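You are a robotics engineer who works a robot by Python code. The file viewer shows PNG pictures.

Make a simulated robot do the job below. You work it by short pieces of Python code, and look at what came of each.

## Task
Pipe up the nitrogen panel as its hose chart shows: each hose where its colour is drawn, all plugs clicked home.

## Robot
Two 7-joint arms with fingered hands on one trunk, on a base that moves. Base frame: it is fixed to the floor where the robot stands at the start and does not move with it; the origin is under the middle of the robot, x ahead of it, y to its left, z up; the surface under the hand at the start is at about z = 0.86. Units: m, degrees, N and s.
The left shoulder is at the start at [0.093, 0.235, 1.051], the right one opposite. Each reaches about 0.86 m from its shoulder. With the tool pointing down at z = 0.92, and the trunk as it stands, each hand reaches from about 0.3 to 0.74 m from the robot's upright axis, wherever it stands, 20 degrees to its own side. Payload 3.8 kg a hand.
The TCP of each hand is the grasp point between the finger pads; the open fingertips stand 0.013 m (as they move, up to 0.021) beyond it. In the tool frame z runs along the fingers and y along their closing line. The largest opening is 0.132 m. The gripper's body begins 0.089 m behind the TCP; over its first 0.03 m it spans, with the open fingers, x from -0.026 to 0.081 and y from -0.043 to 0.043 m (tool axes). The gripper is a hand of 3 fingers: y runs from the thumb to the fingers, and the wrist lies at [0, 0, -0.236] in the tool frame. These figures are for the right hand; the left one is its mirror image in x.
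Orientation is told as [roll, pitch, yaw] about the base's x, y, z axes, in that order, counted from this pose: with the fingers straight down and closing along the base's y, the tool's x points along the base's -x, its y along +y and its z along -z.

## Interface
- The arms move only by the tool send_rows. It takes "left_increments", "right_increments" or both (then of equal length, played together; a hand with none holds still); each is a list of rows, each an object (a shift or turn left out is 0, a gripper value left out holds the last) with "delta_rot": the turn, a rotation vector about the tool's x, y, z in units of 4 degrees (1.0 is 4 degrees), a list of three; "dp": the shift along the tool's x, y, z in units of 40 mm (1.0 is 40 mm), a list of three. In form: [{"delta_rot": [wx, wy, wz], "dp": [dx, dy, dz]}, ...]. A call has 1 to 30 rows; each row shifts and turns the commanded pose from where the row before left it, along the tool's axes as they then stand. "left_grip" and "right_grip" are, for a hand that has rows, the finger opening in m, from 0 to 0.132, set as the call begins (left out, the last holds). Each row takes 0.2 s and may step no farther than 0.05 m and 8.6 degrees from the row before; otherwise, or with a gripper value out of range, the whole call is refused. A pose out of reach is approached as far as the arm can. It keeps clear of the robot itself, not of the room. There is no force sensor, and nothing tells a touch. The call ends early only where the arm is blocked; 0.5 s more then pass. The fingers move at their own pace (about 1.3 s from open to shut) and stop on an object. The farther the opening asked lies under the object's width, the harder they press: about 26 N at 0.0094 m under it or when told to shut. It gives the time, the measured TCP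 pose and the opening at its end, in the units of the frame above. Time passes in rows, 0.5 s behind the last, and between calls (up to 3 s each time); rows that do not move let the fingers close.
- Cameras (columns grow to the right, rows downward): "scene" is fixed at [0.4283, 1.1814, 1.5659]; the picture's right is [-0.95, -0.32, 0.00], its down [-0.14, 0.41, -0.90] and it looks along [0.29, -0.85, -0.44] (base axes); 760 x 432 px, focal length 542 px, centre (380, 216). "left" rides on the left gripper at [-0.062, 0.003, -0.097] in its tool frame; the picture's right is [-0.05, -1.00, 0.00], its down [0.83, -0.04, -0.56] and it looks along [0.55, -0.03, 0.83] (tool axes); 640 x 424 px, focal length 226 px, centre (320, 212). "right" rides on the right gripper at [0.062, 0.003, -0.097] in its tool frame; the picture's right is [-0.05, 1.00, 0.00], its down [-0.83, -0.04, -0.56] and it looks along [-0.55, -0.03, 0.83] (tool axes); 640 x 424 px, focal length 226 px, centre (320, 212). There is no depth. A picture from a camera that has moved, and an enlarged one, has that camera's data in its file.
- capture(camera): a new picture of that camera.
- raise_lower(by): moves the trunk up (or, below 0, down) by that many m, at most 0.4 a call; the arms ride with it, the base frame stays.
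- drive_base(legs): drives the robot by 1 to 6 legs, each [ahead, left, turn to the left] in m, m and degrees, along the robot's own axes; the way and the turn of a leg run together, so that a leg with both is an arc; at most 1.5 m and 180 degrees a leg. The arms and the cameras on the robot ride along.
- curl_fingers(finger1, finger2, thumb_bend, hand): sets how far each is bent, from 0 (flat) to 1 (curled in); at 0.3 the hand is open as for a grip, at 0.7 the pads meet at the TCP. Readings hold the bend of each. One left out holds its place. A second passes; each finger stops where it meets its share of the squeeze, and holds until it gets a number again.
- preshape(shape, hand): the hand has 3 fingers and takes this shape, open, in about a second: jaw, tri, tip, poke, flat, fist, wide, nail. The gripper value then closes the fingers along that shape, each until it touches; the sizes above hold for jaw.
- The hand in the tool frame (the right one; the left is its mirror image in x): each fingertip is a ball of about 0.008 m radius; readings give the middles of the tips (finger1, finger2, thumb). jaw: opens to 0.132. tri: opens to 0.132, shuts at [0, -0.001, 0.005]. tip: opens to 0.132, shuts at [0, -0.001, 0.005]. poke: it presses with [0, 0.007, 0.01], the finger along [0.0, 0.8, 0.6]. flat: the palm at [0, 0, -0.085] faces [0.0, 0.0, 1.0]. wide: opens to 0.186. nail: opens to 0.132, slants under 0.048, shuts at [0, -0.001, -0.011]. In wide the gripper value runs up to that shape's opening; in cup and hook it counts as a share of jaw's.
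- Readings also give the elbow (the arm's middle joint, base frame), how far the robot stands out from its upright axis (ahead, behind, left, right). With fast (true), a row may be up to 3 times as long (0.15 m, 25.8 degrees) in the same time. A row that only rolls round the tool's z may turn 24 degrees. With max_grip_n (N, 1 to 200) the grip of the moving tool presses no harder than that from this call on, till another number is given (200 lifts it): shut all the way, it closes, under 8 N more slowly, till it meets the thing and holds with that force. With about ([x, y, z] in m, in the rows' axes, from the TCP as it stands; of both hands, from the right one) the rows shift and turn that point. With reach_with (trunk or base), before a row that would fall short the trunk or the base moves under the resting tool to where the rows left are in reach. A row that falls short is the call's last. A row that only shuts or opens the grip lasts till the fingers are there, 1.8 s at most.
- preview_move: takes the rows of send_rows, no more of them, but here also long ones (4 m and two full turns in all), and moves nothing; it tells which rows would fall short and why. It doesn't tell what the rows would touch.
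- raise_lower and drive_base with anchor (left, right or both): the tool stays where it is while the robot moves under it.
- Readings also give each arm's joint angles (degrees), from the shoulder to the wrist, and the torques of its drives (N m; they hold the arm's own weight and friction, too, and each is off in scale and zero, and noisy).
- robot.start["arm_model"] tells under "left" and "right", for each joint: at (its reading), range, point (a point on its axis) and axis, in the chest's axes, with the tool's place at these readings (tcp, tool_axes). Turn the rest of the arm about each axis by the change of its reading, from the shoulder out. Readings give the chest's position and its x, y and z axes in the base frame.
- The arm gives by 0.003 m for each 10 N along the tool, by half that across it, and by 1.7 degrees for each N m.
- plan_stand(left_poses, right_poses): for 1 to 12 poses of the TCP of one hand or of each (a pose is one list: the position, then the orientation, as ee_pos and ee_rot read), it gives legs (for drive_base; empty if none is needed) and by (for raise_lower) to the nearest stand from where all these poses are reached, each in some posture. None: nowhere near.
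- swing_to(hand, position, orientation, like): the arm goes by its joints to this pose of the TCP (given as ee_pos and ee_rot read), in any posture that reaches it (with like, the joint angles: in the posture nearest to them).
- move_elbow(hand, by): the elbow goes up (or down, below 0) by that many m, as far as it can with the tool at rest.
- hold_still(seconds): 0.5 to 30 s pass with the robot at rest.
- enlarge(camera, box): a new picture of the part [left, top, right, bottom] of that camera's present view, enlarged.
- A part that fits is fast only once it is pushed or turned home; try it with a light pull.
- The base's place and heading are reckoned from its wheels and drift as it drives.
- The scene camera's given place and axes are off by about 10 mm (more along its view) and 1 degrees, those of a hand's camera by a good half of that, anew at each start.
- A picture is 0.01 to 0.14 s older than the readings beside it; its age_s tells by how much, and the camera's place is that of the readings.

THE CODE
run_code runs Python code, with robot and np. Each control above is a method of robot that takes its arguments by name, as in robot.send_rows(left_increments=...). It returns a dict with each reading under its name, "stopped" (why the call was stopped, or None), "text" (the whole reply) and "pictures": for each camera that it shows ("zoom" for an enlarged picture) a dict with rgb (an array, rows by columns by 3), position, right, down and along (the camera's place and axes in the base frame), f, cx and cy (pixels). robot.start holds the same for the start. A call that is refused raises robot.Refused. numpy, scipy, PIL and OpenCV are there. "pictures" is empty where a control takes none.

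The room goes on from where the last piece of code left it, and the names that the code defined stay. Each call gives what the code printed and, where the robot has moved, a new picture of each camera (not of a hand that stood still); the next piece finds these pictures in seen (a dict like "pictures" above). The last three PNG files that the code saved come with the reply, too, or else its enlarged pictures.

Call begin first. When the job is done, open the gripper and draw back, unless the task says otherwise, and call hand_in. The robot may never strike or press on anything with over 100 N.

Request:
begin()

```text
The code runs in /workdir/runs/start0.
time: 0.0
left_ee_pos: [0.457, 0.2609, 0.9882]
left_ee_rot: [0.0, 0.1, 0.1]
left_finger_gap: 0.132
left_shape: jaw
left_bend: [0.3, 0.3, 0.3]
left_fingertips: [[-0.0119, 0.0736, 0.0049], [0.0118, 0.0742, 0.0054], [-0.0002, -0.0746, 0.0046]]
left_joint angles: [105.7, 80.4, -43.8, 110.3, -73.2, 112.1, -30.0]
left_joint torques: [7.05, 5.11, 6.99, -1.61, 0.12, 0.09, -0.07]
left_elbow: [0.2976, 0.4834, 1.1049]
right_ee_pos: [0.4292, -0.0966, 0.987]
right_ee_rot: [-0.1, 0.0, -0.1]
right_finger_gap: 0.1321
right_shape: jaw
right_bend: [0.3, 0.3, 0.3]
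right_fingertips: [[0.0122, 0.0734, 0.0048], [-0.0121, 0.0734, 0.0053], [-0.0002, -0.0758, 0.0043]]
right_joint angles: [115.4, 54.4, -47.6, 111.1, 105.9, -113.4, -2.8]
right_joint torques: [16.06, 4.17, 6.66, -0.99, 0.04, 0.01, 0.0]
right_elbow: [0.3867, -0.3654, 1.0993]
trunk travel left (down, up): [-0.35, 0.132]
robot x, y, heading: [0.0022, -0.001, -0.2]
stands out: [0.545, 0.28, 0.555, 0.435]
chest position: [0.0474, -0.0006, 1.049]
chest axes: [[0.874, 0.0, -0.4859], [0.0, 1.0, 0.0], [0.4859, 0.0, 0.874]]
at 0 s; pictures: scene, right, left
```

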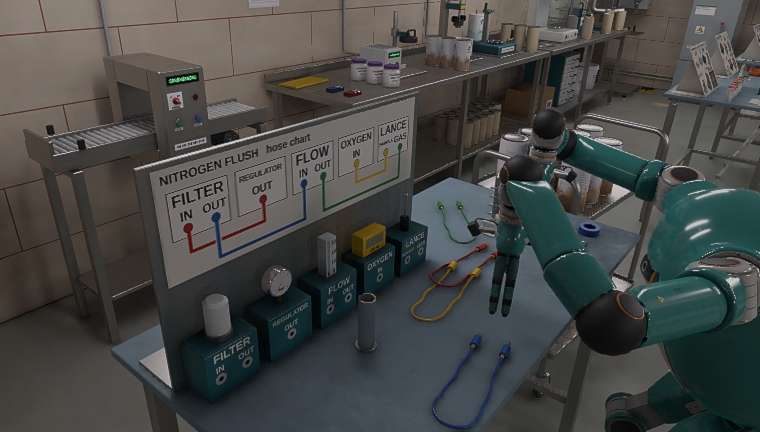

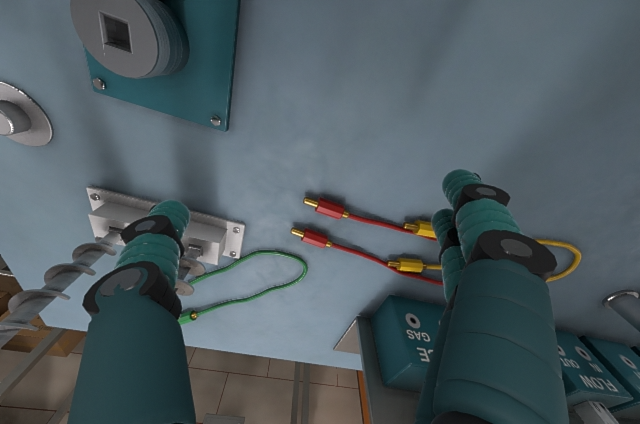

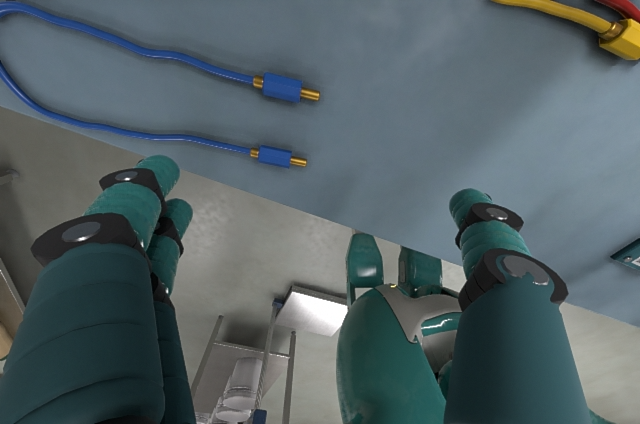

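```python
print(robot.start.keys())
print(robot.start['arm_model'])
for k,v in robot.start['pictures'].items():
    print(k,{a:b for a,b in v.items() if a!='rgb'})
r=robot.enlarge(camera='scene',box=[140,80,440,300])
r2=robot.enlarge(camera='scene',box=[170,200,440,410])
r3=robot.enlarge(camera='scene',box=[390,170,620,432])
print(r['text'])
```

```text
dict_keys(['stopped', 'text', 'time', 'left_ee_pos', 'left_ee_rot', 'left_finger_gap', 'left_shape', 'left_bend', 'left_fingertips', 'left_joint angles', 'left_joint torques', 'left_elbow', 'right_ee_pos', 'right_ee_rot', 'right_finger_gap', 'right_shape', 'right_bend', 'right_fingertips', 'right_joint angles', 'right_joint torques', 'right_elbow', 'trunk travel left (down, up)', 'robot x, y, heading', 'stands out', 'chest position', 'chest axes', 'pictures', 'arm_model'])
{'left': {'at': [105.7, 80.35, -43.76, 110.26, -73.18, 112.07, -30.02], 'range': [[-66.0, 170.0], [-23.0, 147.0], [-147.0, 147.0], [2.0, 144.0], [-164.0, 164.0], [-115.0, 115.0], [-172.0, 172.0]], 'point': [[0.02, 0.1739, 0.0], [0.0396, 0.2352, 0.0248], [0.0817, 0.3142, 0.0616], [0.1915, 0.4821, 0.169], [0.229, 0.4227, 0.2399], [0.2742, 0.2605, 0.3521], [0.3009, 0.2605, 0.3041]], 'axis': [[0.0, -0.9553, -0.2955], [-0.2706, -0.2845, 0.9197], [-0.4346, -0.8164, -0.3804], [0.8076, -0.1663, -0.5658], [-0.2235, 0.8015, -0.5546], [0.7561, 0.5017, 0.4203], [-0.486, 0.0003, 0.8739]], 'slides': [False, False, False, False, False, False, False], 'tcp': [0.3891, 0.2605, 0.1456], 'tool_axes': [[-0.8739, -0.0016, -0.486], [-0.0012, 1.0, -0.001], [0.486, -0.0003, -0.8739]]}, 'right': {'at': [115.37, 54.43, -47.55, 111.15, 105.93, -113.4, -2.78], 'range': [[-66.0, 170.0], [-23.0, 147.0], [-147.0, 147.0], [2.0, 144.0], [-164.0, 164.0], [-115.0, 115.0], [-172.0, 172.0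]], 'point': [[0.02, -0.1739, 0.0], [0.0384, -0.2343, 0.0278], [0.108, -0.2805, 0.0766], [0.2737, -0.3646, 0.208], [0.2802, -0.282, 0.2635], [0.2493, -0.0965, 0.3383], [0.276, -0.0965, 0.2903]], 'axis': [[0.0, -0.9553, 0.2955], [0.4284, -0.267, -0.8632], [0.7194, -0.4773, 0.5047], [-0.6851, -0.368, 0.6286], [-0.1529, 0.9164, 0.3698], [0.8728, -0.0502, 0.4854], [0.4861, 0.0004, -0.8739]], 'slides': [False, False, False, False, False, False, False], 'tcp': [0.3642, -0.0964, 0.1318], 'tool_axes': [[-0.8739, 0.0017, -0.4861], [0.0013, 1.0, 0.0012], [0.4861, 0.0004, -0.8739]]}}
scene {'position': array([0.4283, 1.1814, 1.5659]), 'right': array([-0.9481, -0.3179,  0.    ]), 'down': array([-0.1391,  0.4149, -0.8991]), 'along': array([ 0.2858, -0.8525, -0.4376]), 'f': 542.0, 'cx': 380.0, 'cy': 216.0, 'age_s': 0.075}
right {'position': array([ 0.3664, -0.0927,  1.0849]), 'right': array([5.360e-02, 9.986e-01, 4.000e-04]), 'down': array([ 0.8306, -0.0448,  0.5551]), 'along': array([ 0.5543, -0.0294, -0.8318]), 'f': 225.9, 'cx': 320.0, 'cy': 212.0, 'age_s': 0.035}
left {'position': array([0.5201, 0.2642, 1.0847]), 'right': array([ 0.054 , -0.9986,  0.    ]), 'down': array([-0.8297, -0.0448,  0.5564]), 'along': array([-0.5556, -0.0301, -0.8309]), 'f': 225.9, 'cx': 320.0, 'cy': 212.0, 'age_s': 0.016}
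1.96 times; it has an f, cx and cy of its own
at 0 s; pictures: 002_zoom.png, 003_zoom.png, 004_zoom.png
```

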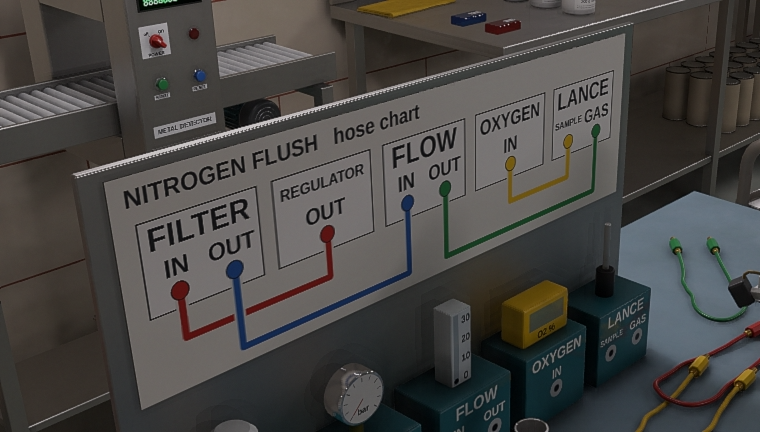

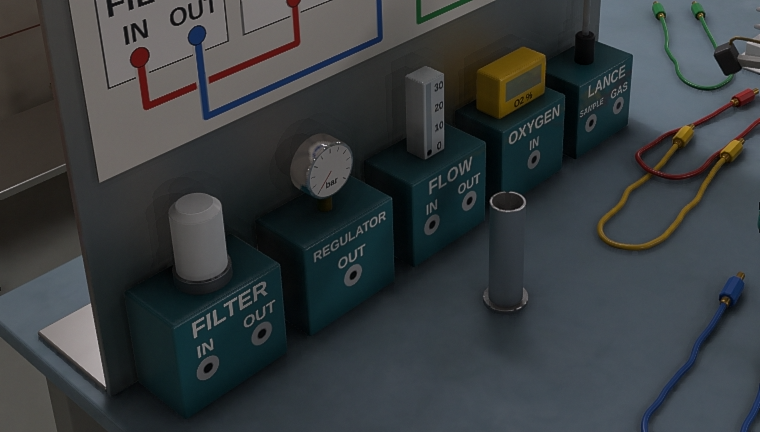

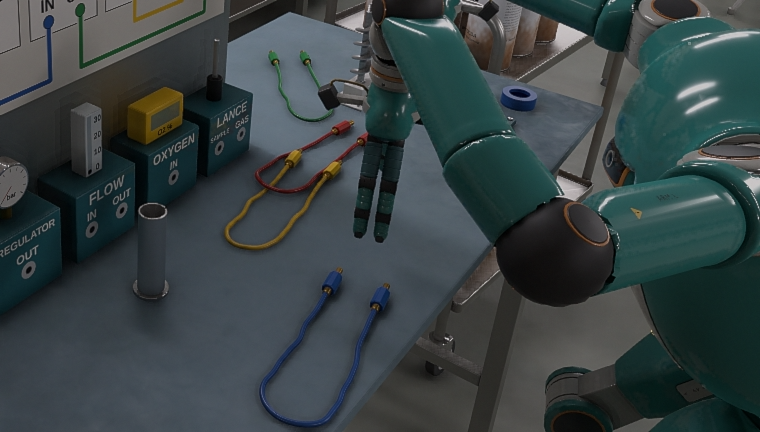

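```python
import numpy as np, cv2
from scipy.spatial.transform import Rotation as Rot
from PIL import Image
np.set_printoptions(precision=4,suppress=True,linewidth=160)
def ray(p,u,v):
    d=p['along']+p['right']*(u-p['cx'])/p['f']+p['down']*(v-p['cy'])/p['f']
    return np.array(p['position']),d/np.linalg.norm(d)
def onz(p,u,v,z):
    o,d=ray(p,u,v); return o+d*(z-o[2])/d[2]
def proj(p,X):
    q=np.array(X)-p['position']; z=q@p['along']
    return np.array([p['cx']+p['f']*(q@p['right'])/z,p['cy']+p['f']*(q@p['down'])/z])
def tri(obs):
    A=np.zeros((3,3));b=np.zeros(3)
    for p,u,v in obs:
        o,d=ray(p,u,v);M=np.eye(3)-np.outer(d,d);A+=M;b+=M@o
    X=np.linalg.solve(A,b)
    return X,[np.round(proj(p,X)-[u,v],1) for p,u,v in obs]
R0=np.diag([-1.,1,-1])
def rpy2R(r): return Rot.from_euler('xyz',r,degrees=True).as_matrix()@R0
def R2rpy(R): return Rot.from_matrix(R@R0.T).as_euler('xyz',degrees=True)
S=robot.start['pictures']['scene'];RR=robot.start['pictures']['right'];LL=robot.start['pictures']['left']
for n,(u,v) in dict(tl=(111,349),tfar=(449,177),tr=(640,235),tnear=(497,432),filtBL=(211,403),filtBR=(259,376),regBL=(272,364),lanceBR=(426,266),lanceBL=(401,277),tube=(367,345),blue1=(476,342),blue2=(505,350),blueU=(455,428),yel1=(452,266),yel2=(477,272),yelU=(425,321),red1=(481,247),g1=(441,207),g2=(460,206),gU=(466,243),tape=(589,230)).items():
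    print(n,onz(S,u,v,0.86))
print()
for n,(u,v) in dict(r1=(330,208),r2=(315,238),y1=(420,229),y2=(410,265),g=(186,317),gU=(305,266),plate1=(226,130),plate2=(92,92),clamp=(243,224),clamp2=(88,187)).items():
    print(n,onz(RR,u,v,0.868))
for n,(u,v) in dict(b1=(282,87),b2=(275,156),y=(622,40),e1=(0,105),e2=(640,340)).items():
    print(n,onz(LL,u,v,0.868))
print(tri([(S,476,342),(LL,282,87)]),tri([(S,505,350),(LL,275,156)]))
print(tri([(S,452,266),(RR,410,265)]),tri([(S,477,272),(RR,420,229),(LL,622,40)]))
r=robot.enlarge(camera='right',box=[270,170,600,390])
r=robot.enlarge(camera='left',box=[220,50,370,180])
r=robot.enlarge(camera='scene',box=[400,190,530,330])
```

```text
tl [1.2028 0.5455 0.86  ]
tfar [ 0.7598 -0.5655  0.86  ]
tr [ 0.1666 -0.309   0.86  ]
tnear [0.4511 0.5111 0.86  ]
filtBL [0.9318 0.6054 0.86  ]
filtBR [0.8866 0.5196 0.86  ]
regBL [0.8796 0.483  0.86  ]
lanceBR [0.6893 0.0407 0.86  ]
lanceBL [0.7341 0.1095 0.86  ]
tube [0.7267 0.3731 0.86  ]
blue1 [0.5217 0.2946 0.86  ]
blue2 [0.4633 0.3008 0.86  ]
blueU [0.5179 0.5248 0.86  ]
yel1 [0.6277 0.02   0.86  ]
yel2 [0.5637 0.0284 0.86  ]
yelU [0.6361 0.26   0.86  ]
red1 [ 0.5743 -0.1004  0.86  ]
g1 [ 0.7313 -0.3136  0.86  ]
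g2 [ 0.6772 -0.3395  0.86  ]
gU [ 0.6162 -0.1097  0.86  ]
tape [ 0.3006 -0.2958  0.86  ]

r1 [ 0.5061 -0.0887  0.868 ]
r2 [ 0.5496 -0.1087  0.868 ]
y1 [0.5423 0.0197 0.868 ]
y2 [0.6047 0.018  0.868 ]
g [ 0.7097 -0.3355  0.868 ]
gU [ 0.5989 -0.1257  0.868 ]
plate1 [ 0.4148 -0.1827  0.868 ]
plate2 [ 0.3778 -0.2877  0.868 ]
clamp [ 0.5232 -0.1933  0.868 ]
clamp2 [ 0.4653 -0.3476  0.868 ]
b1 [0.5    0.2952 0.868 ]
b2 [0.4394 0.3044 0.868 ]
y [0.5457 0.0343 0.868 ]
e1 [0.4728 0.5425 0.868 ]
e2 [ 0.1212 -0.3536  0.868 ]
(array([0.5105, 0.2973, 0.8643]), [array([5.6, 0.3]), array([ -2.5, -14.9])]) (array([0.4523, 0.3065, 0.8705]), [array([ 5.9, -1.3]), array([ -3.4, -12.3])])
(array([0.6235, 0.0235, 0.8578]), [array([1.3, 1.7]), array([-0.6,  3.7])]) (array([0.5543, 0.0251, 0.8575]), [array([4. , 0.8]), array([-0.5,  2.1]), array([  5.1, -11.9])])
at 0 s; pictures: 005_zoom.png, 006_zoom.png, 007_zoom.png
```

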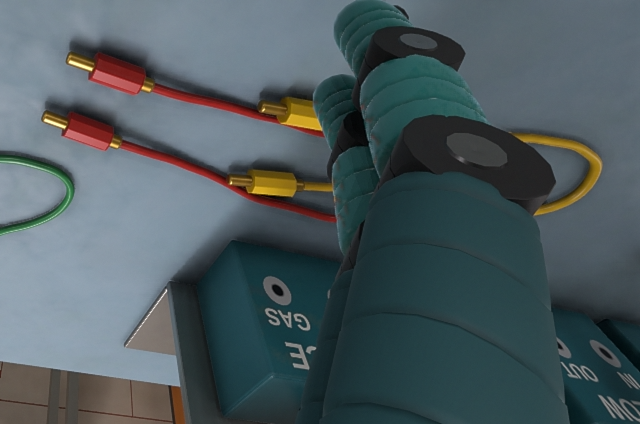

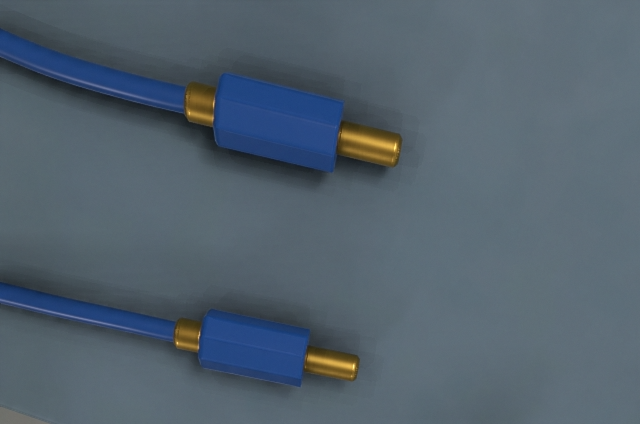

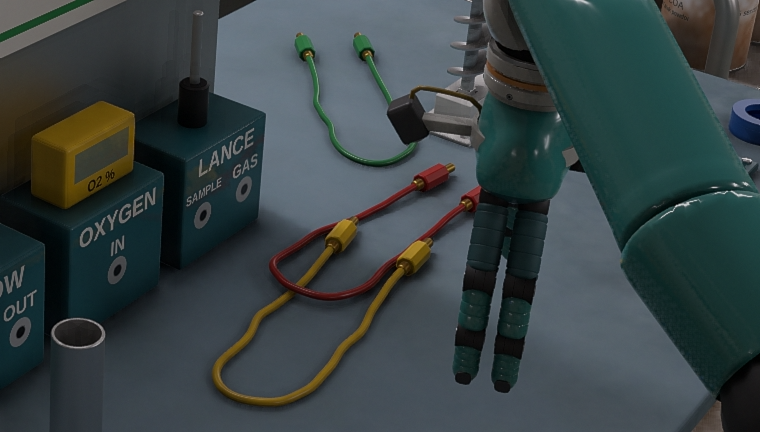

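```python
last=dict(robot.start)
def upd(r):
    global last
    last=r
    if r.get('stopped'): print('STOPPED:',r['stopped'])
    return r
def pose(h,r=None):
    r=r or last
    return np.array(r[h+'_ee_pos']),rpy2R(r[h+'_ee_rot'])
def mkrows(p0,Ra,p1,Rb,step=0.03,rstep=6,n=None):
    rv=Rot.from_matrix(Ra.T@Rb).as_rotvec()
    if n is None:
        n=int(max(1,np.ceil(np.linalg.norm(p1-p0)/step),np.ceil(np.degrees(np.linalg.norm(rv))/rstep)))
    rows=[];R=Ra.copy();d=(p1-p0)/n
    for i in range(n):
        rows.append({'dp':list(map(float,R.T@d/0.04)),'delta_rot':list(map(float,np.degrees(rv/n)/4))})
        R=R@Rot.from_rotvec(rv/n).as_matrix()
    return rows
def st(h=None):
    for k in ([h] if h else ['left','right']):
        print(k,np.array(last[k+'_ee_pos']),last[k+'_ee_rot'],'gap',last[k+'_finger_gap'],'q',last[k+'_joint angles'],'elb',last[k+'_elbow'])
def go(h,p=None,R=None,step=0.03,rstep=6,grip=None,quiet=False,**kw):
    p0,Ra=pose(h)
    p=p0 if p is None else np.array(p,float)
    R=Ra if R is None else (np.array(R) if np.shape(R)==(3,3) else rpy2R(R))
    rows=mkrows(p0,Ra,p,R,step,rstep)
    for i in range(0,len(rows),30):
        a={h+'_increments':rows[i:i+30]}
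        if grip is not None: a[h+'_grip']=grip
        r=upd(robot.send_rows(**a,**kw))
        if r['stopped']: break
    p1,R1=pose(h)
    if not quiet:
        st(h);print('  err mm',(p1-p)*1000,'deg',round(np.degrees(Rot.from_matrix(R1.T@R).magnitude()),2))
    return r
def prev(h,p,R):
    p0,Ra=pose(h);R=np.array(R) if np.shape(R)==(3,3) else rpy2R(R)
    rows=mkrows(p0,Ra,np.array(p,float),R,n=12)
    print(robot.preview_move(**{h+'_increments':rows})['text'])
def cap(c): return robot.capture(camera=c)['pictures'][c]
def zoom(c,box): return robot.enlarge(camera=c,box=[int(b) for b in box])['pictures']['zoom']
def save(img,name): Image.fromarray(np.asarray(img,dtype=np.uint8)).save(name)
for s in ['tri','tip','nail','jaw']:
    r=upd(robot.preshape(shape=s,hand='right'))
    print(s,r['right_fingertips'],r['right_bend'])
    r=upd(robot.send_rows(right_increments=[{}],right_grip=0.02))
    print('  ',r['right_finger_gap'],r['right_fingertips'],r['right_bend'])
    if s!='jaw': save(cap('right')['rgb'],f'shape_{s}.png')
print(r['text'])
```

```text
tri [[0.0122, 0.0734, 0.0048], [-0.0121, 0.0734, 0.0053], [-0.0002, -0.0758, 0.0043]] [0.3, 0.3, 0.3]
   0.0208 [[0.012, 0.0163, 0.0053], [-0.0122, 0.017, 0.0055], [0.0001, -0.0172, 0.003]] [0.65, 0.65, 0.64]
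tip [[0.0125, 0.0722, 0.0058], [-0.0124, 0.0717, 0.006], [-0.0006, -0.0723, 0.0052]] [0.31, 0.31, 0.32]
   0.0201 [[0.0123, 0.0148, 0.0042], [-0.0127, 0.0156, 0.0036], [-0.0003, -0.0175, 0.0017]] [0.66, 0.66, 0.64]
nail [[0.0124, 0.0718, 0.0058], [-0.0117, 0.0715, 0.0071], [-0.0006, -0.0736, 0.0046]] [0.31, 0.31, 0.32]
   0.0194 [[0.012, 0.016, -0.0106], [-0.0116, 0.0158, -0.0102], [0.0004, -0.0191, -0.0117]] [0.71, 0.71, 0.53]
jaw [[0.012, 0.0694, 0.0057], [-0.0126, 0.0697, 0.0069], [-0.0004, -0.0723, 0.0049]] [0.32, 0.32, 0.32]
   0.0208 [[0.0117, 0.0152, 0.0045], [-0.0117, 0.0147, 0.0038], [0.0002, -0.0174, 0.0037]] [0.66, 0.66, 0.64]
time: 14.4
left_ee_pos: [0.457, 0.2609, 0.9882]
left_ee_rot: [0.0, 0.1, 0.1]
left_finger_gap: 0.132
left_shape: jaw
left_bend: [0.3, 0.3, 0.3]
left_fingertips: [[-0.0119, 0.0736, 0.0049], [0.0118, 0.0742, 0.0054], [-0.0002, -0.0746, 0.0046]]
left_joint angles: [105.7, 80.4, -43.8, 110.3, -73.2, 112.1, -30.0]
left_joint torques: [7.38, 5.11, 7.19, -1.51, 0.04, 0.06, -0.01]
left_elbow: [0.2976, 0.4834, 1.1049]
right_ee_pos: [0.4292, -0.0966, 0.987]
right_ee_rot: [-0.1, 0.0, -0.1]
right_finger_gap: 0.0208
right_shape: jaw
right_bend: [0.66, 0.66, 0.64]
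right_fingertips: [[0.0117, 0.0152, 0.0045], [-0.0117, 0.0147, 0.0038], [0.0002, -0.0174, 0.0037]]
right_joint angles: [115.4, 54.4, -47.6, 111.2, 105.9, -113.4, -2.8]
right_joint torques: [16.27, 4.33, 6.42, -0.81, 0.07, -0.07, 0.04]
right_elbow: [0.3867, -0.3654, 1.0993]
right joints allow a turn about the tool's z of: [180.0, -170.0]
trunk travel left (down, up): [-0.35, 0.132]
robot x, y, heading: [0.0022, -0.001, -0.2]
stands out: [0.545, 0.28, 0.555, 0.435]
chest position: [0.0474, -0.0006, 1.049]
chest axes: [[0.874, 0.0, -0.4859], [0.0, 1.0, 0.0], [0.4859, 0.0, 0.874]]
at 14 s; pictures: scene, right, shape_tri.png, shape_tip.png, shape_nail.png
```

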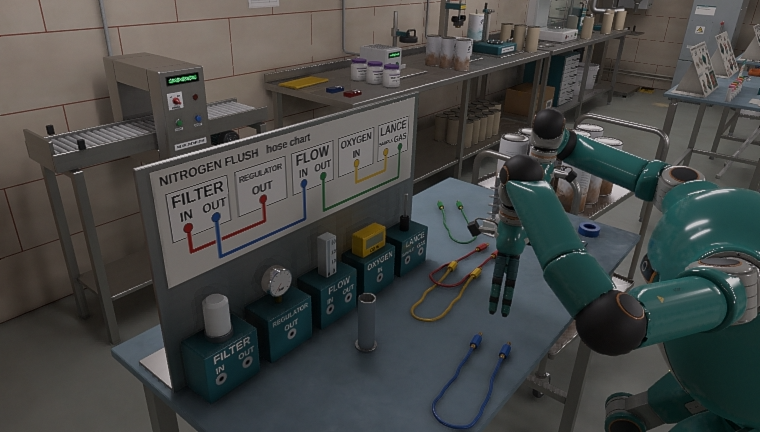

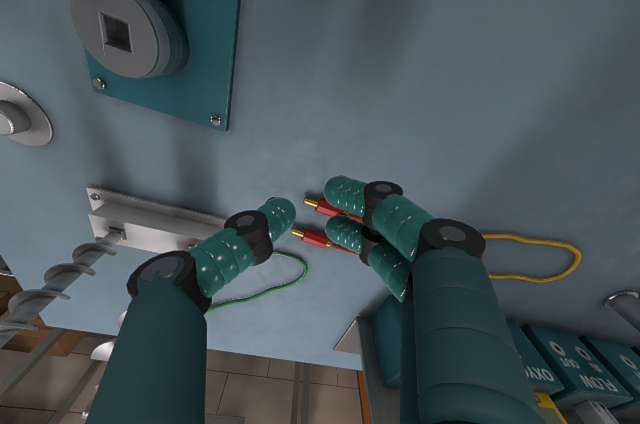

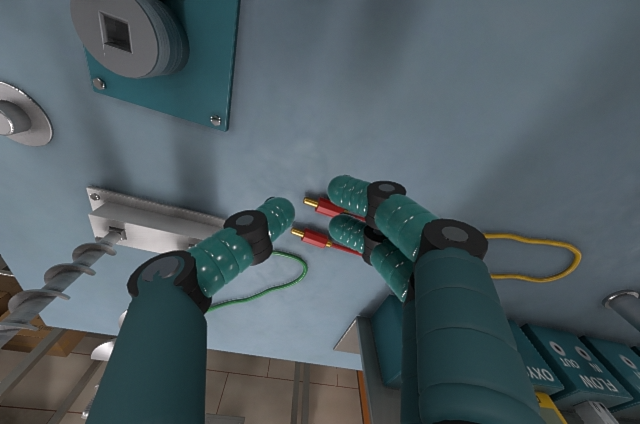

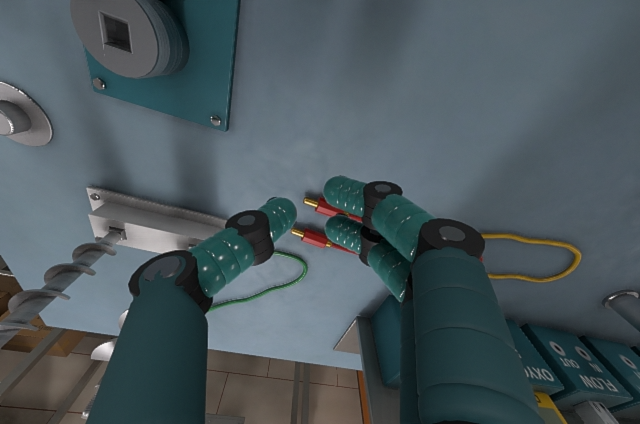

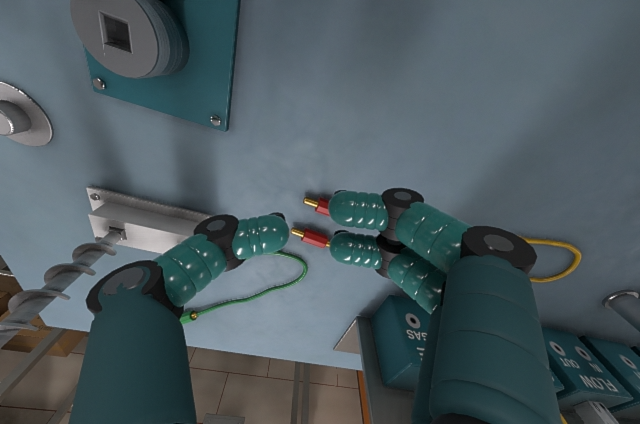

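```python
views=[]
def snap(h='right',name=None):
    p=cap(h); p=dict(p); p['tcp'],p['R']=pose(h); p['hand']=h
    views.append(p)
    if name: save(p['rgb'],name)
    return p
go('left',[0.42,0.42,1.06],[0,0,0])
go('right',[0.45,-0.05,1.05],[0,-10,-10],grip=0.132)
snap(name='a.png')
go('right',[0.52,0.08,1.02],[0,-25,-20])
snap(name='b.png')
```

```text
left [0.4193 0.4197 1.0614] [-0.2, 0.0, -0.1] gap 0.132 q [128.7, 104.7, -68.0, 100.0, -67.5, 115.2, -59.7] elb [0.1793, 0.5306, 1.1588]
  err mm [-0.7 -0.3  1.4] deg 0.22
right [ 0.4499 -0.0494  1.0496] [0.1, -10.0, -9.9] gap 0.1196 q [137.9, 52.7, -65.8, 103.8, 108.0, -104.8, 5.0] elb [0.3735, -0.3279, 1.1967]
  err mm [-0.1  0.6 -0.4] deg 0.15
right [0.52   0.0791 1.0216] [0.1, -24.9, -20.2] gap 0.1316 q [146.0, 27.5, -80.9, 80.7, 93.0, -98.2, 13.1] elb [0.3737, -0.1806, 1.2104]
  err mm [ 0.  -0.9  1.6] deg 0.21
at 19 s; pictures: scene, right, left, a.png, b.png
```

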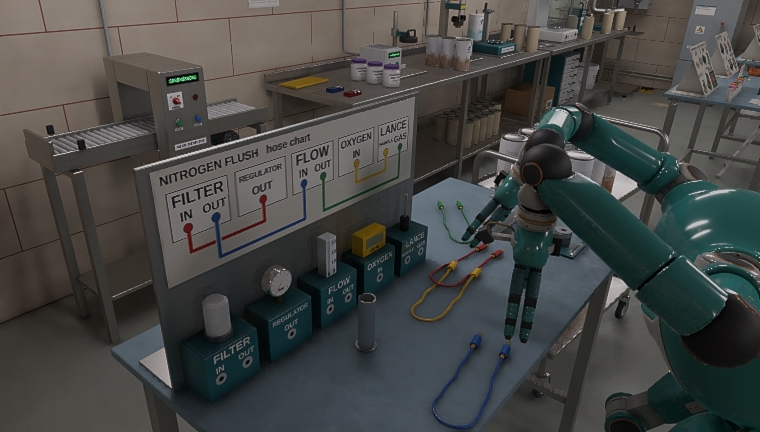

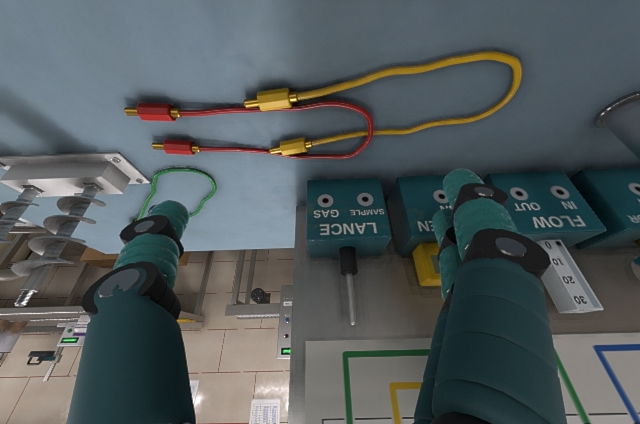

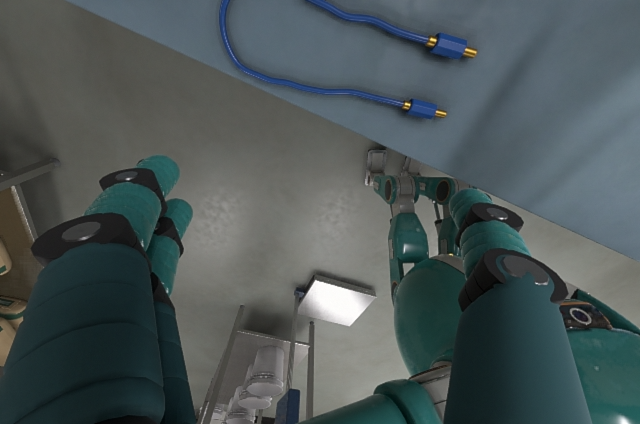

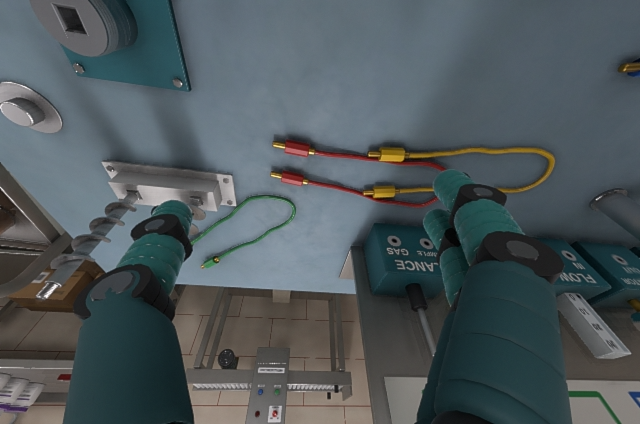

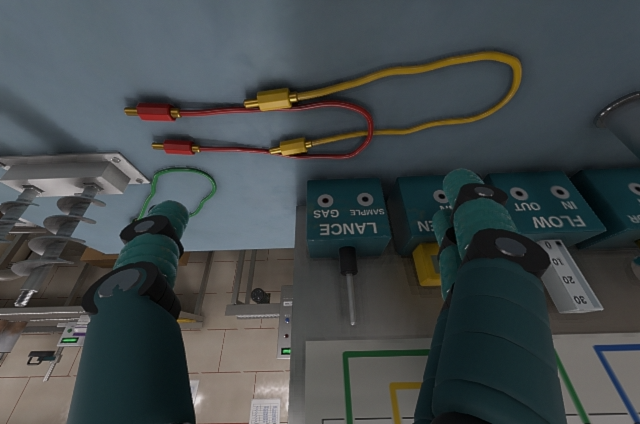

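```python
for i,(p,r) in enumerate([([0.58,0.10,0.96],[0,-25,-20]),([0.58,0.16,0.96],[0,-20,-35]),([0.56,0.04,0.96],[0,-25,0]),([0.53,0.0,0.97],[0,-10,10]),([0.55,0.04,0.97],[0,-10,-50]),([0.55,-0.02,0.97],[0,-15,-90]),([0.55,-0.06,0.94],[0,-5,-100]),([0.55,0.02,1.02],[0,-5,-70]),([0.50,0.12,1.02],[0,-25,-10])]):
    go('right',p,r)
    upd(robot.hold_still(seconds=0.5))
    snap()
im=[v['rgb'] for v in views[2:]]
save(np.vstack([np.hstack(im[0:2]),np.hstack(im[2:4])]),'a.png')
save(np.vstack([np.hstack(im[4:6]),np.hstack(im[6:8])]),'b.png')
```

```text
right [0.58   0.0995 0.9587] [0.0, -25.0, -20.0] gap 0.1316 q [139.5, 20.5, -84.2, 67.5, 86.5, -92.2, 5.9] elb [0.3888, -0.1496, 1.1666]
  err mm [ 0.  -0.5 -1.3] deg 0.0
right [0.5823 0.1597 0.9609] [-0.4, -19.9, -34.8] gap 0.1316 q [142.6, -6.1, -82.5, 18.0, 88.9, -98.0, -2.9] elb [0.3251, -0.0173, 1.1286]
  err mm [ 2.3 -0.3  0.9] deg 0.39
right [0.5592 0.0388 0.9571] [0.2, -25.2, 0.0] gap 0.1316 q [136.3, 38.8, -82.1, 93.2, 84.8, -85.4, -5.3] elb [0.3979, -0.2507, 1.1679]
  err mm [-0.8 -1.2 -2.9] deg 0.28
right [0.5313 0.0019 0.9702] [0.1, -10.1, 10.3] gap 0.1316 q [135.2, 44.9, -77.9, 90.3, 100.6, -90.6, -24.6] elb [0.3912, -0.2865, 1.1688]
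  err mm [1.3 1.9 0.2] deg 0.35
right [0.5501 0.0403 0.9713] [-0.2, -9.7, -49.9] gap 0.1316 q [139.8, 29.3, -84.6, 68.4, 104.0, -97.4, 28.1] elb [0.3888, -0.1968, 1.181]
  err mm [0.1 0.3 1.3] deg 0.36
right [ 0.5492 -0.0215  0.9724] [0.0, -15.2, -90.4] gap 0.1316 q [140.6, 32.4, -89.8, 67.1, 108.2, -103.9, 62.8] elb [0.3904, -0.2134, 1.1826]
  err mm [-0.8 -1.5  2.4] deg 0.45
right [ 0.5485 -0.0568  0.9377] [0.4, -5.0, -99.9] gap 0.1316 q [134.9, 45.6, -87.4, 81.2, 108.4, -93.9, 73.4] elb [0.3954, -0.291, 1.1679]
  err mm [-1.5  3.2 -2.3] deg 0.42
right [0.5512 0.0158 1.0229] [-0.3, -4.8, -70.0] gap 0.1316 q [142.1, 32.3, -82.1, 62.4, 109.5, -103.0, 41.8] elb [0.3846, -0.21, 1.1968]
  err mm [ 1.2 -4.2  2.9] deg 0.36
right [0.4991 0.1208 1.0199] [0.4, -25.3, -10.2] gap 0.1316 q [147.7, 24.2, -81.2, 81.3, 93.6, -93.7, 8.1] elb [0.3638, -0.159, 1.2176]
  err mm [-0.9  0.8 -0.1] deg 0.47
at 38 s; pictures: scene, right, a.png, b.png
```

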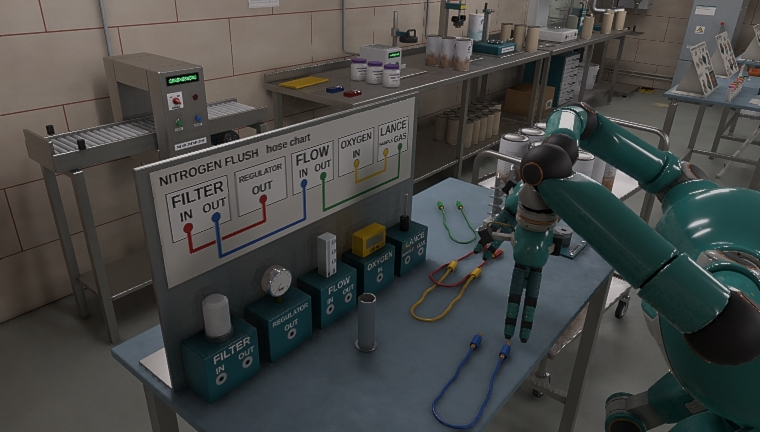

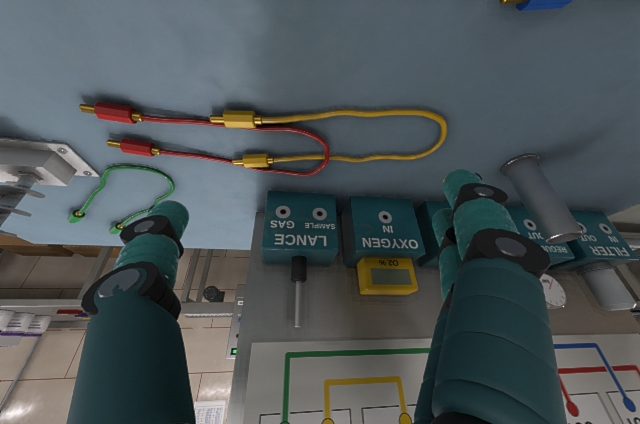

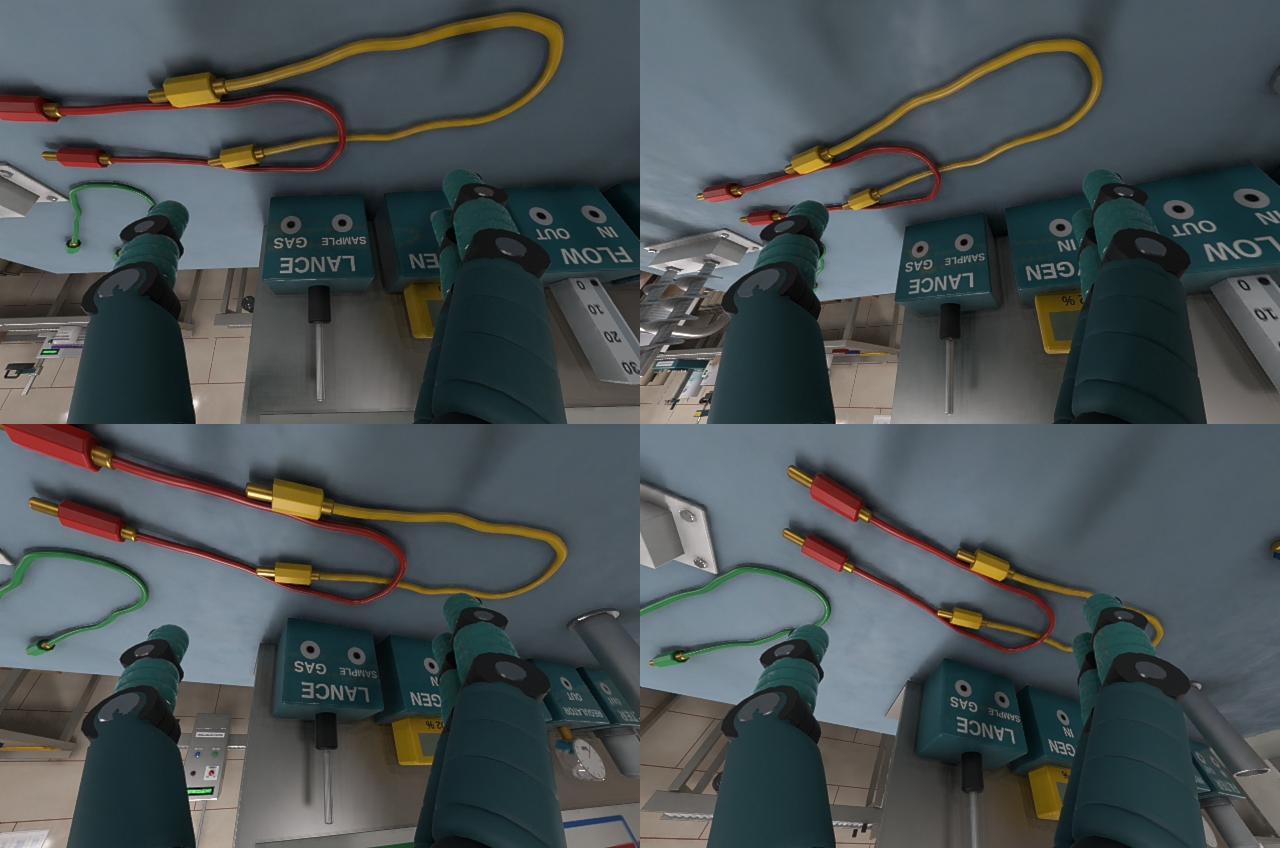

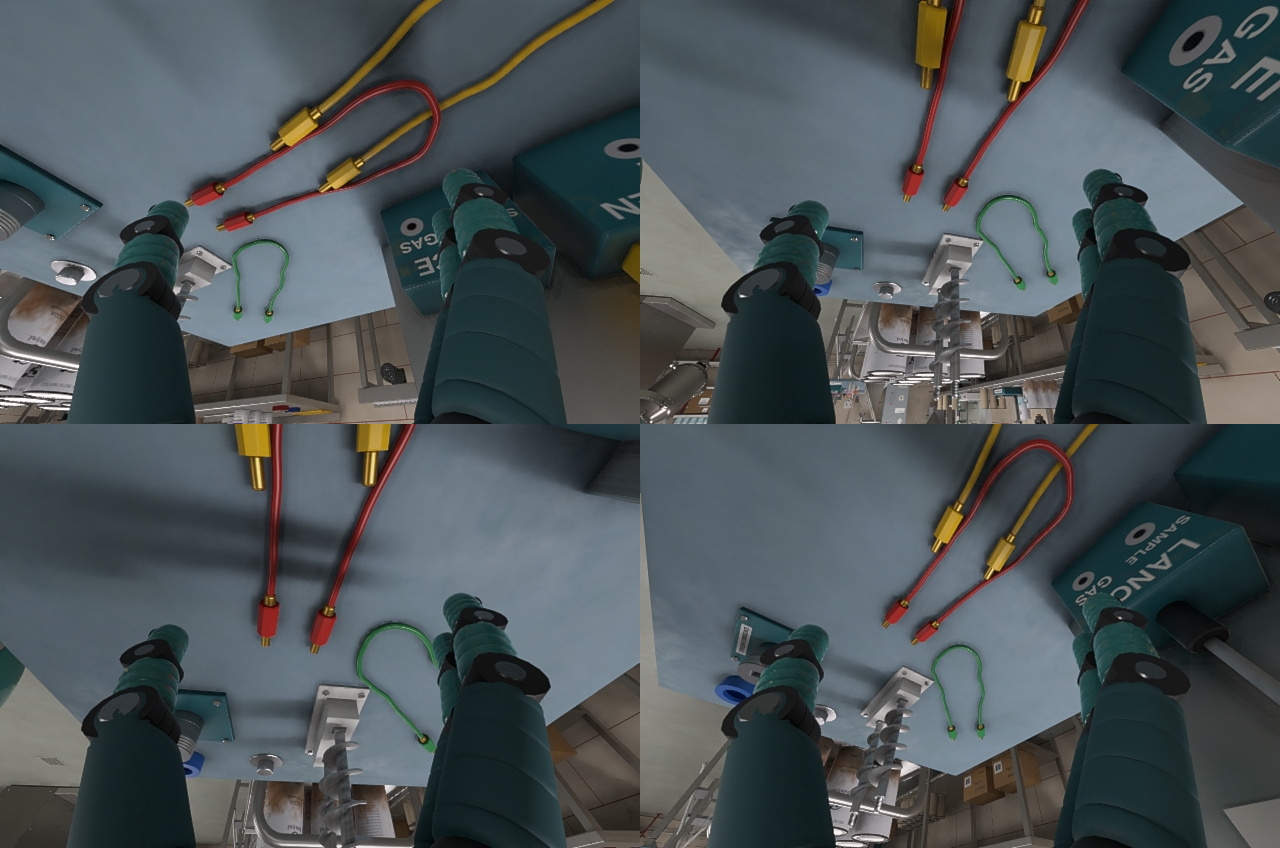

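```python
from scipy.optimize import least_squares
from scipy.sparse import lil_matrix
def camR(p): return np.column_stack([p['right'],p['down'],p['along']])
for v in views[:3]:
    print(v['R'].T@(v['position']-v['tcp']),(v['R'].T@camR(v)).T.ravel(),v['f'])
fm=np.full((424,640),255,np.uint8)
cv2.fillPoly(fm,[np.array([[60,424],[75,285],[115,215],[160,190],[198,200],[190,320],[205,424]]),np.array([[405,424],[425,200],[440,160],[480,160],[520,200],[560,250],[575,424]])],0)
sift=cv2.SIFT_create(contrastThreshold=0.015)
def feats(v):
    g=cv2.cvtColor(v['rgb'],cv2.COLOR_RGB2GRAY);g=cv2.resize(g,None,fx=2,fy=2,interpolation=cv2.INTER_CUBIC)
    k,d=sift.detectAndCompute(g,cv2.resize(fm,None,fx=2,fy=2))
    return np.array([x.pt for x in k])/2+0.25-0.125,d   # pixel-edge coordinates
F=[feats(v) for v in views]
print([len(f[0]) for f in F])
bf=cv2.BFMatcher()
pairs=[]
for i in range(len(views)):
    for j in range(i+1,len(views)):
        m=bf.knnMatch(F[i][1],F[j][1],k=2);c=0
        for a,b in m:
            if a.distance<0.72*b.distance:
                u=F[i][0][a.queryIdx];w=F[j][0][a.trainIdx]
                X,e=tri([(views[i],*u),(views[j],*w)])
                dd=(X-views[i]['position'])@views[i]['along']
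                if np.abs(e).max()<5 and dd>0.05:
                    pairs.append((i,j,*u,*w));c+=1
        if c>8: print(i,j,c,end='; ')
pairs=np.array(pairs);print(len(pairs))
def bundle(views,pairs,fitk=True):
    n=len(views);I=pairs[:,0].astype(int);J=pairs[:,1].astype(int)
    P0=np.array([v['position'] for v in views]);C0=np.array([camR(v) for v in views])
    def res(x):
        t=x[:3]*1e-3;dR=Rot.from_rotvec(np.radians(x[3:6])).as_matrix();k=x[6]*0.01;f=views[0]['f']*(1+x[7]*0.01)
        z=x[8:].reshape(n,6)
        P=P0+C0@t+z[:,:3]*1e-3;C=Rot.from_rotvec(np.radians(z[:,3:])).as_matrix()@C0@dR
        def dr(K,uv):
            a=(uv-[320,212])/f;a=a*(1+k*(a**2).sum(1))[:,None]
            d=np.einsum('nij,nj->ni',C[K],np.c_[a,np.ones(len(a))]);return d/np.linalg.norm(d,axis=1)[:,None]
        d1=dr(I,pairs[:,2:4]);d2=dr(J,pairs[:,4:6]);b=P[J]-P[I];b/=np.linalg.norm(b,axis=1)[:,None]
        e=(np.cross(d1,d2)*b).sum(1)/np.sqrt((np.cross(d1,b)**2).sum(1)+(np.cross(d2,b)**2).sum(1))*f
        e=e/0.4; e=np.sign(e)*np.sqrt(2*np.log1p(e**2/2))
        return np.r_[e,x[:3]/5,x[3:6]/0.6,x[6:8]/(2 if fitk else 1e-3),(z[:,:3]/0.4).ravel(),(z[:,3:]/0.08).ravel()]
    s=least_squares(res,np.zeros(8+6*n));
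    cov=np.linalg.inv(s.jac.T@s.jac)
    print('x',s.x[:8],'sd',np.sqrt(np.diag(cov))[:8],'med',np.median(np.abs(s.fun[:len(pairs)]))*0.4)
    return s
s=bundle(views,pairs);s2=bundle(views,pairs,False);print(s2.x[8:].reshape(-1,6))
```

```text
[ 0.0634  0.0038 -0.097 ] [-0.0511  0.9988 -0.0003 -0.831  -0.0426 -0.5546 -0.554  -0.028   0.8321] 225.9
[ 0.0626  0.0047 -0.0968] [-0.0525  0.9986  0.0019 -0.8298 -0.0427 -0.5564 -0.5556 -0.0307  0.8308] 225.9
[ 0.0628  0.004  -0.098 ] [-0.051   0.9986  0.0035 -0.8304 -0.0404 -0.5557 -0.5548 -0.0313  0.8313] 225.9
[2397, 2251, 2030, 2030, 2300, 1945, 2118, 3092, 1680, 2376, 2153]
0 1 56; 0 2 9; 0 4 46; 0 5 81; 0 6 21; 0 10 28; 1 2 228; 1 3 86; 1 4 99; 1 5 53; 1 6 81; 1 8 9; 1 9 28; 1 10 234; 2 3 144; 2 4 99; 2 5 43; 2 6 54; 2 9 11; 2 10 99; 3 4 59; 3 5 26; 3 6 23; 3 10 77; 4 5 105; 4 6 30; 4 10 105; 5 6 35; 5 9 12; 5 10 39; 6 7 44; 6 8 18; 6 9 65; 6 10 57; 7 8 98; 7 9 76; 8 9 36; 9 10 14; 2502
x [ 3.0996 -6.7211  2.9786 -0.2674  0.3931 -0.3046 -0.1152  0.1155] sd [0.398  0.9235 0.9442 0.0621 0.0979 0.0933 0.0809 0.1441] med 0.14938565167695206
x [ 3.1191 -6.7113  3.0626 -0.2768  0.3935 -0.2905 -0.      0.    ] sd [0.3973 0.9218 0.9354 0.0606 0.0978 0.0929 0.001  0.001 ] med 0.14773040445711697
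[[ 0.2499  0.0903  0.3238 -0.0411 -0.0676 -0.0698]
 [-0.4235  0.0347 -0.4433  0.0574  0.0049  0.0817]
 [-0.2649 -0.4643 -0.5357  0.0421  0.061   0.007 ]
 [ 0.4028 -0.1511 -0.254   0.0589  0.0113 -0.0197]
 [ 0.4412  0.4362  0.5758 -0.0651 -0.019   0.0832]
 [-0.3893 -0.497   0.7832 -0.0561 -0.1196  0.0362]
 [ 0.2595  0.862   0.4402 -0.0106 -0.0097 -0.1297]
 [ 0.4439 -0.1302 -0.5262 -0.0329 -0.0284 -0.0277]
 [-0.3607  0.2326 -0.3666  0.0806  0.0185  0.0246]
 [-0.4993 -0.7045  0.0383 -0.0293  0.0746  0.0098]
 [ 0.1404  0.2912 -0.0357  0.0954  0.0122  0.0667]]
at 38 s; pictures: none, as the robot has not moved
```

```python
ct=np.array([v['R'].T@(v['position']-v['tcp']) for v in views]);print(ct.mean(0),ct.std(0))
cR=Rot.from_matrix(np.array([v['R'].T@camR(v) for v in views]));cRm=cR.mean();print(np.degrees((cR*cRm.inv()).as_rotvec()).std(0))
CT0={'right':ct.mean(0)};CR0={'right':cRm.as_matrix()}
def setcam(v,P,C):
    w=dict(v);w['position']=P;w['right'],w['down'],w['along']=C.T;return w
vb=[setcam(v,v['tcp']+v['R']@CT0['right'],v['R']@CR0['right']) for v in views]
sb=bundle(vb,pairs,False);print(sb.cost,s2.cost, sb.x[8:].reshape(-1,6).std(0),s2.x[8:].reshape(-1,6).std(0))
vc=[setcam(v,(v['position']+w['position'])/2,Rot.from_matrix([camR(v),camR(w)]).mean().as_matrix()) for v,w in zip(views,vb)]
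sc=bundle(vc,pairs,False);print(sc.cost,sc.x[8:].reshape(-1,6).std(0))
```

```text
[ 0.0629  0.0035 -0.0975] [0.0011 0.0009 0.0007]
[0.1057 0.0539 0.0536]
x [ 3.3024 -4.8951  2.2001 -0.2022  0.39   -0.3154 -0.      0.    ] sd [0.4065 0.9322 0.9427 0.0622 0.0985 0.0934 0.001  0.001 ] med 0.15100643566503646
1324.2196241040283 1302.8596143451796 [0.3993 0.6494 0.5987 0.0542 0.055  0.0749] [0.3673 0.4349 0.4478 0.0559 0.052  0.0622]
x [ 3.2451 -5.8117  2.6302 -0.2434  0.3874 -0.3024 -0.      0.    ] sd [0.4011 0.9261 0.9389 0.0611 0.098  0.093  0.001  0.001 ] med 0.14597644640515076
1296.0978635436616 [0.2889 0.3478 0.4524 0.0382 0.0444 0.0646]
at 38 s; pictures: none, as the robot has not moved
```

```python
CAL={'right':sc.x[:6].copy()}
def corr(v,cal=None):
    h=v['hand'];x=CAL[h] if cal is None else cal
    P=(v['position']+v['tcp']+v['R']@CT0[h])/2
    C=Rot.from_matrix([camR(v),v['R']@CR0[h]]).mean().as_matrix()
    w=setcam(v,P+C@x[:3]*1e-3,C@Rot.from_rotvec(np.radians(x[3:6])).as_matrix())
    # tool pose consistent with that camera
    w['R']=C@CR0[h].T; w['tcp']=P-w['R']@CT0[h]
    return w
def zc(h,box):
    p=dict(zoom(h,box));p['tcp'],p['R']=pose(h);p['hand']=h;return corr(p)
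def cc(h):
    p=dict(cap(h));p['tcp'],p['R']=pose(h);p['hand']=h;return corr(p)
def circ(img,p,X,r,col=(255,255,0)):
    u=proj(p,X);o=np.array(X)-p['position'];n=o/np.linalg.norm(o)
    a=np.cross(n,[0,0,1.]);a/=np.linalg.norm(a);b=np.cross(n,a)
    for t in np.linspace(0,2*np.pi,24,endpoint=False):
        q=proj(p,X+r*(a*np.cos(t)+b*np.sin(t)));cv2.circle(img,(int(q[0]),int(q[1])),1,col,-1)
    cv2.circle(img,(int(u[0]),int(u[1])),2,col,-1)
upd(robot.send_rows(right_increments=[{}],right_grip=0.02))
upd(robot.hold_still(seconds=0.5))
z=zc('right',[240,150,420,270]);img=z['rgb'].copy();print(z['f'],z['cx'],z['cy'],img.shape)
for t in last['right_fingertips']: circ(img,z,z['tcp']+z['R']@t,0.008)
save(img,'a.png')
V=[corr(v) for v in views]
def show(p,box,name,sc=4):
    l,t,r,b=box;im=cv2.resize(p['rgb'][t:b,l:r],None,fx=sc,fy=sc,interpolation=cv2.INTER_CUBIC);save(im,name)
def blob(p,u,v,w=7):
    g=p['rgb'].astype(float).mean(2);u0=int(u);v0=int(v)
    s=g[v0-w:v0+w+1,u0-w:u0+w+1];th=(s.min()+s.max())/2
    n,lab=cv2.connectedComponents((s<th).astype(np.uint8),connectivity=4)
    yy,xx=np.mgrid[:2*w+1,:2*w+1];d=np.where(lab>0,(yy-w)**2+(xx-w)**2,1e9);k=lab.ravel()[d.argmin()]
    m=cv2.dilate((lab==k).astype(np.uint8),np.ones((3,3),np.uint8))>0;wt=np.clip(th+0.2*(s.max()-s.min())-s,0,None)*m
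    return u0-w+(wt*xx).sum()/wt.sum()+0.5,v0-w+(wt*yy).sum()/wt.sum()+0.5
gas={1:(325,201),2:(290,224),3:(281,248),4:(310,226),5:(323,264),10:(283,212),0:(394,242)}
smp={1:(364,199),2:(342,222),3:(324,242),4:(356,231),5:(362,278),10:(319,214)}
for d in (gas,smp):
    print(tri([(V[k],*blob(V[k],*uv,w=5)) for k,uv in d.items()]))
print(tri([(V[1],518,194),(V[2],541,216),(V[3],539,209)]),tri([(V[1],560,192),(V[2],595,213),(V[3],610,200)]),tri([(V[10],385,217),(V[3],420,221),(V[5],423,292)]))
```

```text
798.2 284.7 219.1 (424, 640, 3)
(array([0.6792, 0.0304, 0.8984]), [array([ 0.4, -0.4]), array([-0.9, -0.5]), array([ 0., -0.]), array([0.8, 0.4]), array([-0.3,  0.5]), array([ 0. , -0.2]), array([-0.3,  0.2])])
(array([0.6994, 0.0826, 0.8982]), [array([ 0.3, -0.3]), array([-0.8, -0.4]), array([0.1, 0. ]), array([0.5, 0.4]), array([-0.5,  0.5]), array([ 0. , -0.1])])
(array([0.7781, 0.2842, 0.8968]), [array([ 1.2, -0.3]), array([-1.3, -0.4]), array([-0.2,  0.8])]) (array([0.7874, 0.3318, 0.9014]), [array([ 0.6, -0.2]), array([-0.6,  1. ]), array([-0.5, -0.8])]) (array([0.7367, 0.1836, 0.8946]), [array([ 0.6, -2. ]), array([0.2, 3.5]), array([-0.2, -0.4])])
at 42 s; pictures: scene, right, a.png
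```

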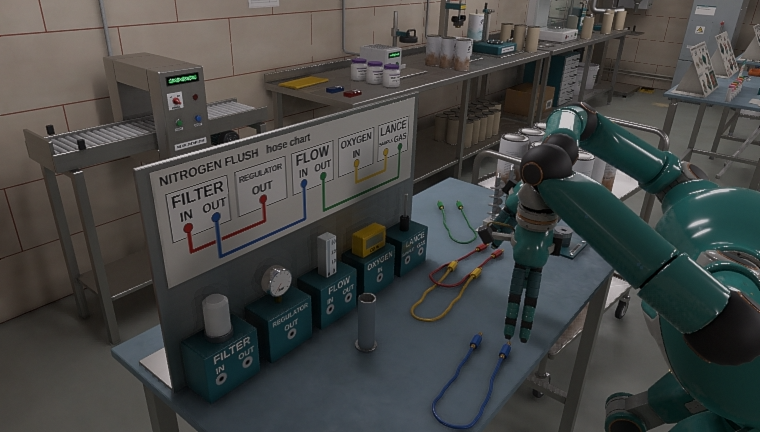

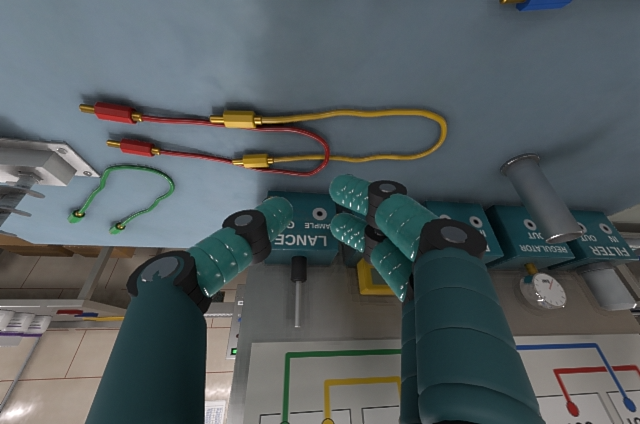

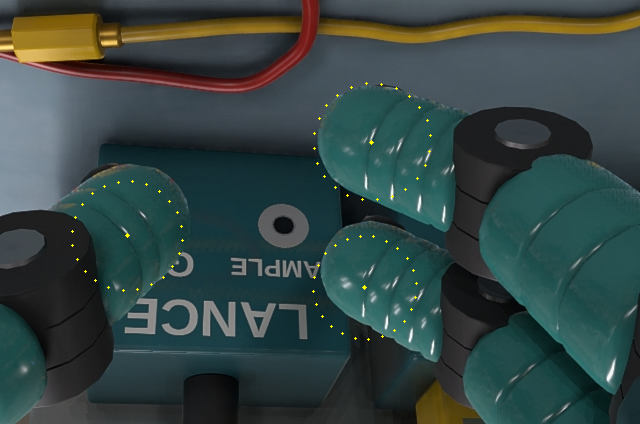

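```python
for g in [0.05,0.04,0.034,0.028,0.02]:
    r=upd(robot.send_rows(right_increments=[{}],right_grip=g))
    print(g,r['right_finger_gap'],r['right_fingertips'])
go('left',[0.33,0.50,1.03],[0,0,20])
save(cap('left')['rgb'],'a.png')
save(zoom('scene',[480,260,760,432])['rgb'],'b.png')
save(zoom('right',[470,130,640,290])['rgb'],'c.png')
```

```text
0.05 0.0489 [[0.0116, 0.0319, 0.0071], [-0.0111, 0.0326, 0.0065], [0.0, -0.0343, 0.0044]]
0.04 0.0396 [[0.012, 0.028, 0.0049], [-0.0121, 0.027, 0.0051], [0.0004, -0.0289, 0.0044]]
0.034 0.0355 [[0.0116, 0.0239, 0.0049], [-0.0126, 0.0246, 0.0054], [0.0, -0.0249, 0.0031]]
0.028 0.0276 [[0.0119, 0.0213, 0.0052], [-0.0117, 0.0215, 0.0057], [0.0, -0.021, 0.0031]]
0.02 0.0194 [[0.0118, 0.0171, 0.0049], [-0.0126, 0.0174, 0.0046], [0.0001, -0.0175, 0.0034]]
left [0.3297 0.5    1.0281] [-0.2, -0.4, 20.1] gap 0.132 q [127.5, 126.3, -73.1, 108.9, -68.1, 112.0, -54.5] elb [0.0593, 0.544, 1.1413]
  err mm [-0.3  0.  -1.9] deg 0.46
at 48 s; pictures: scene, left, a.png, b.png, c.png
```

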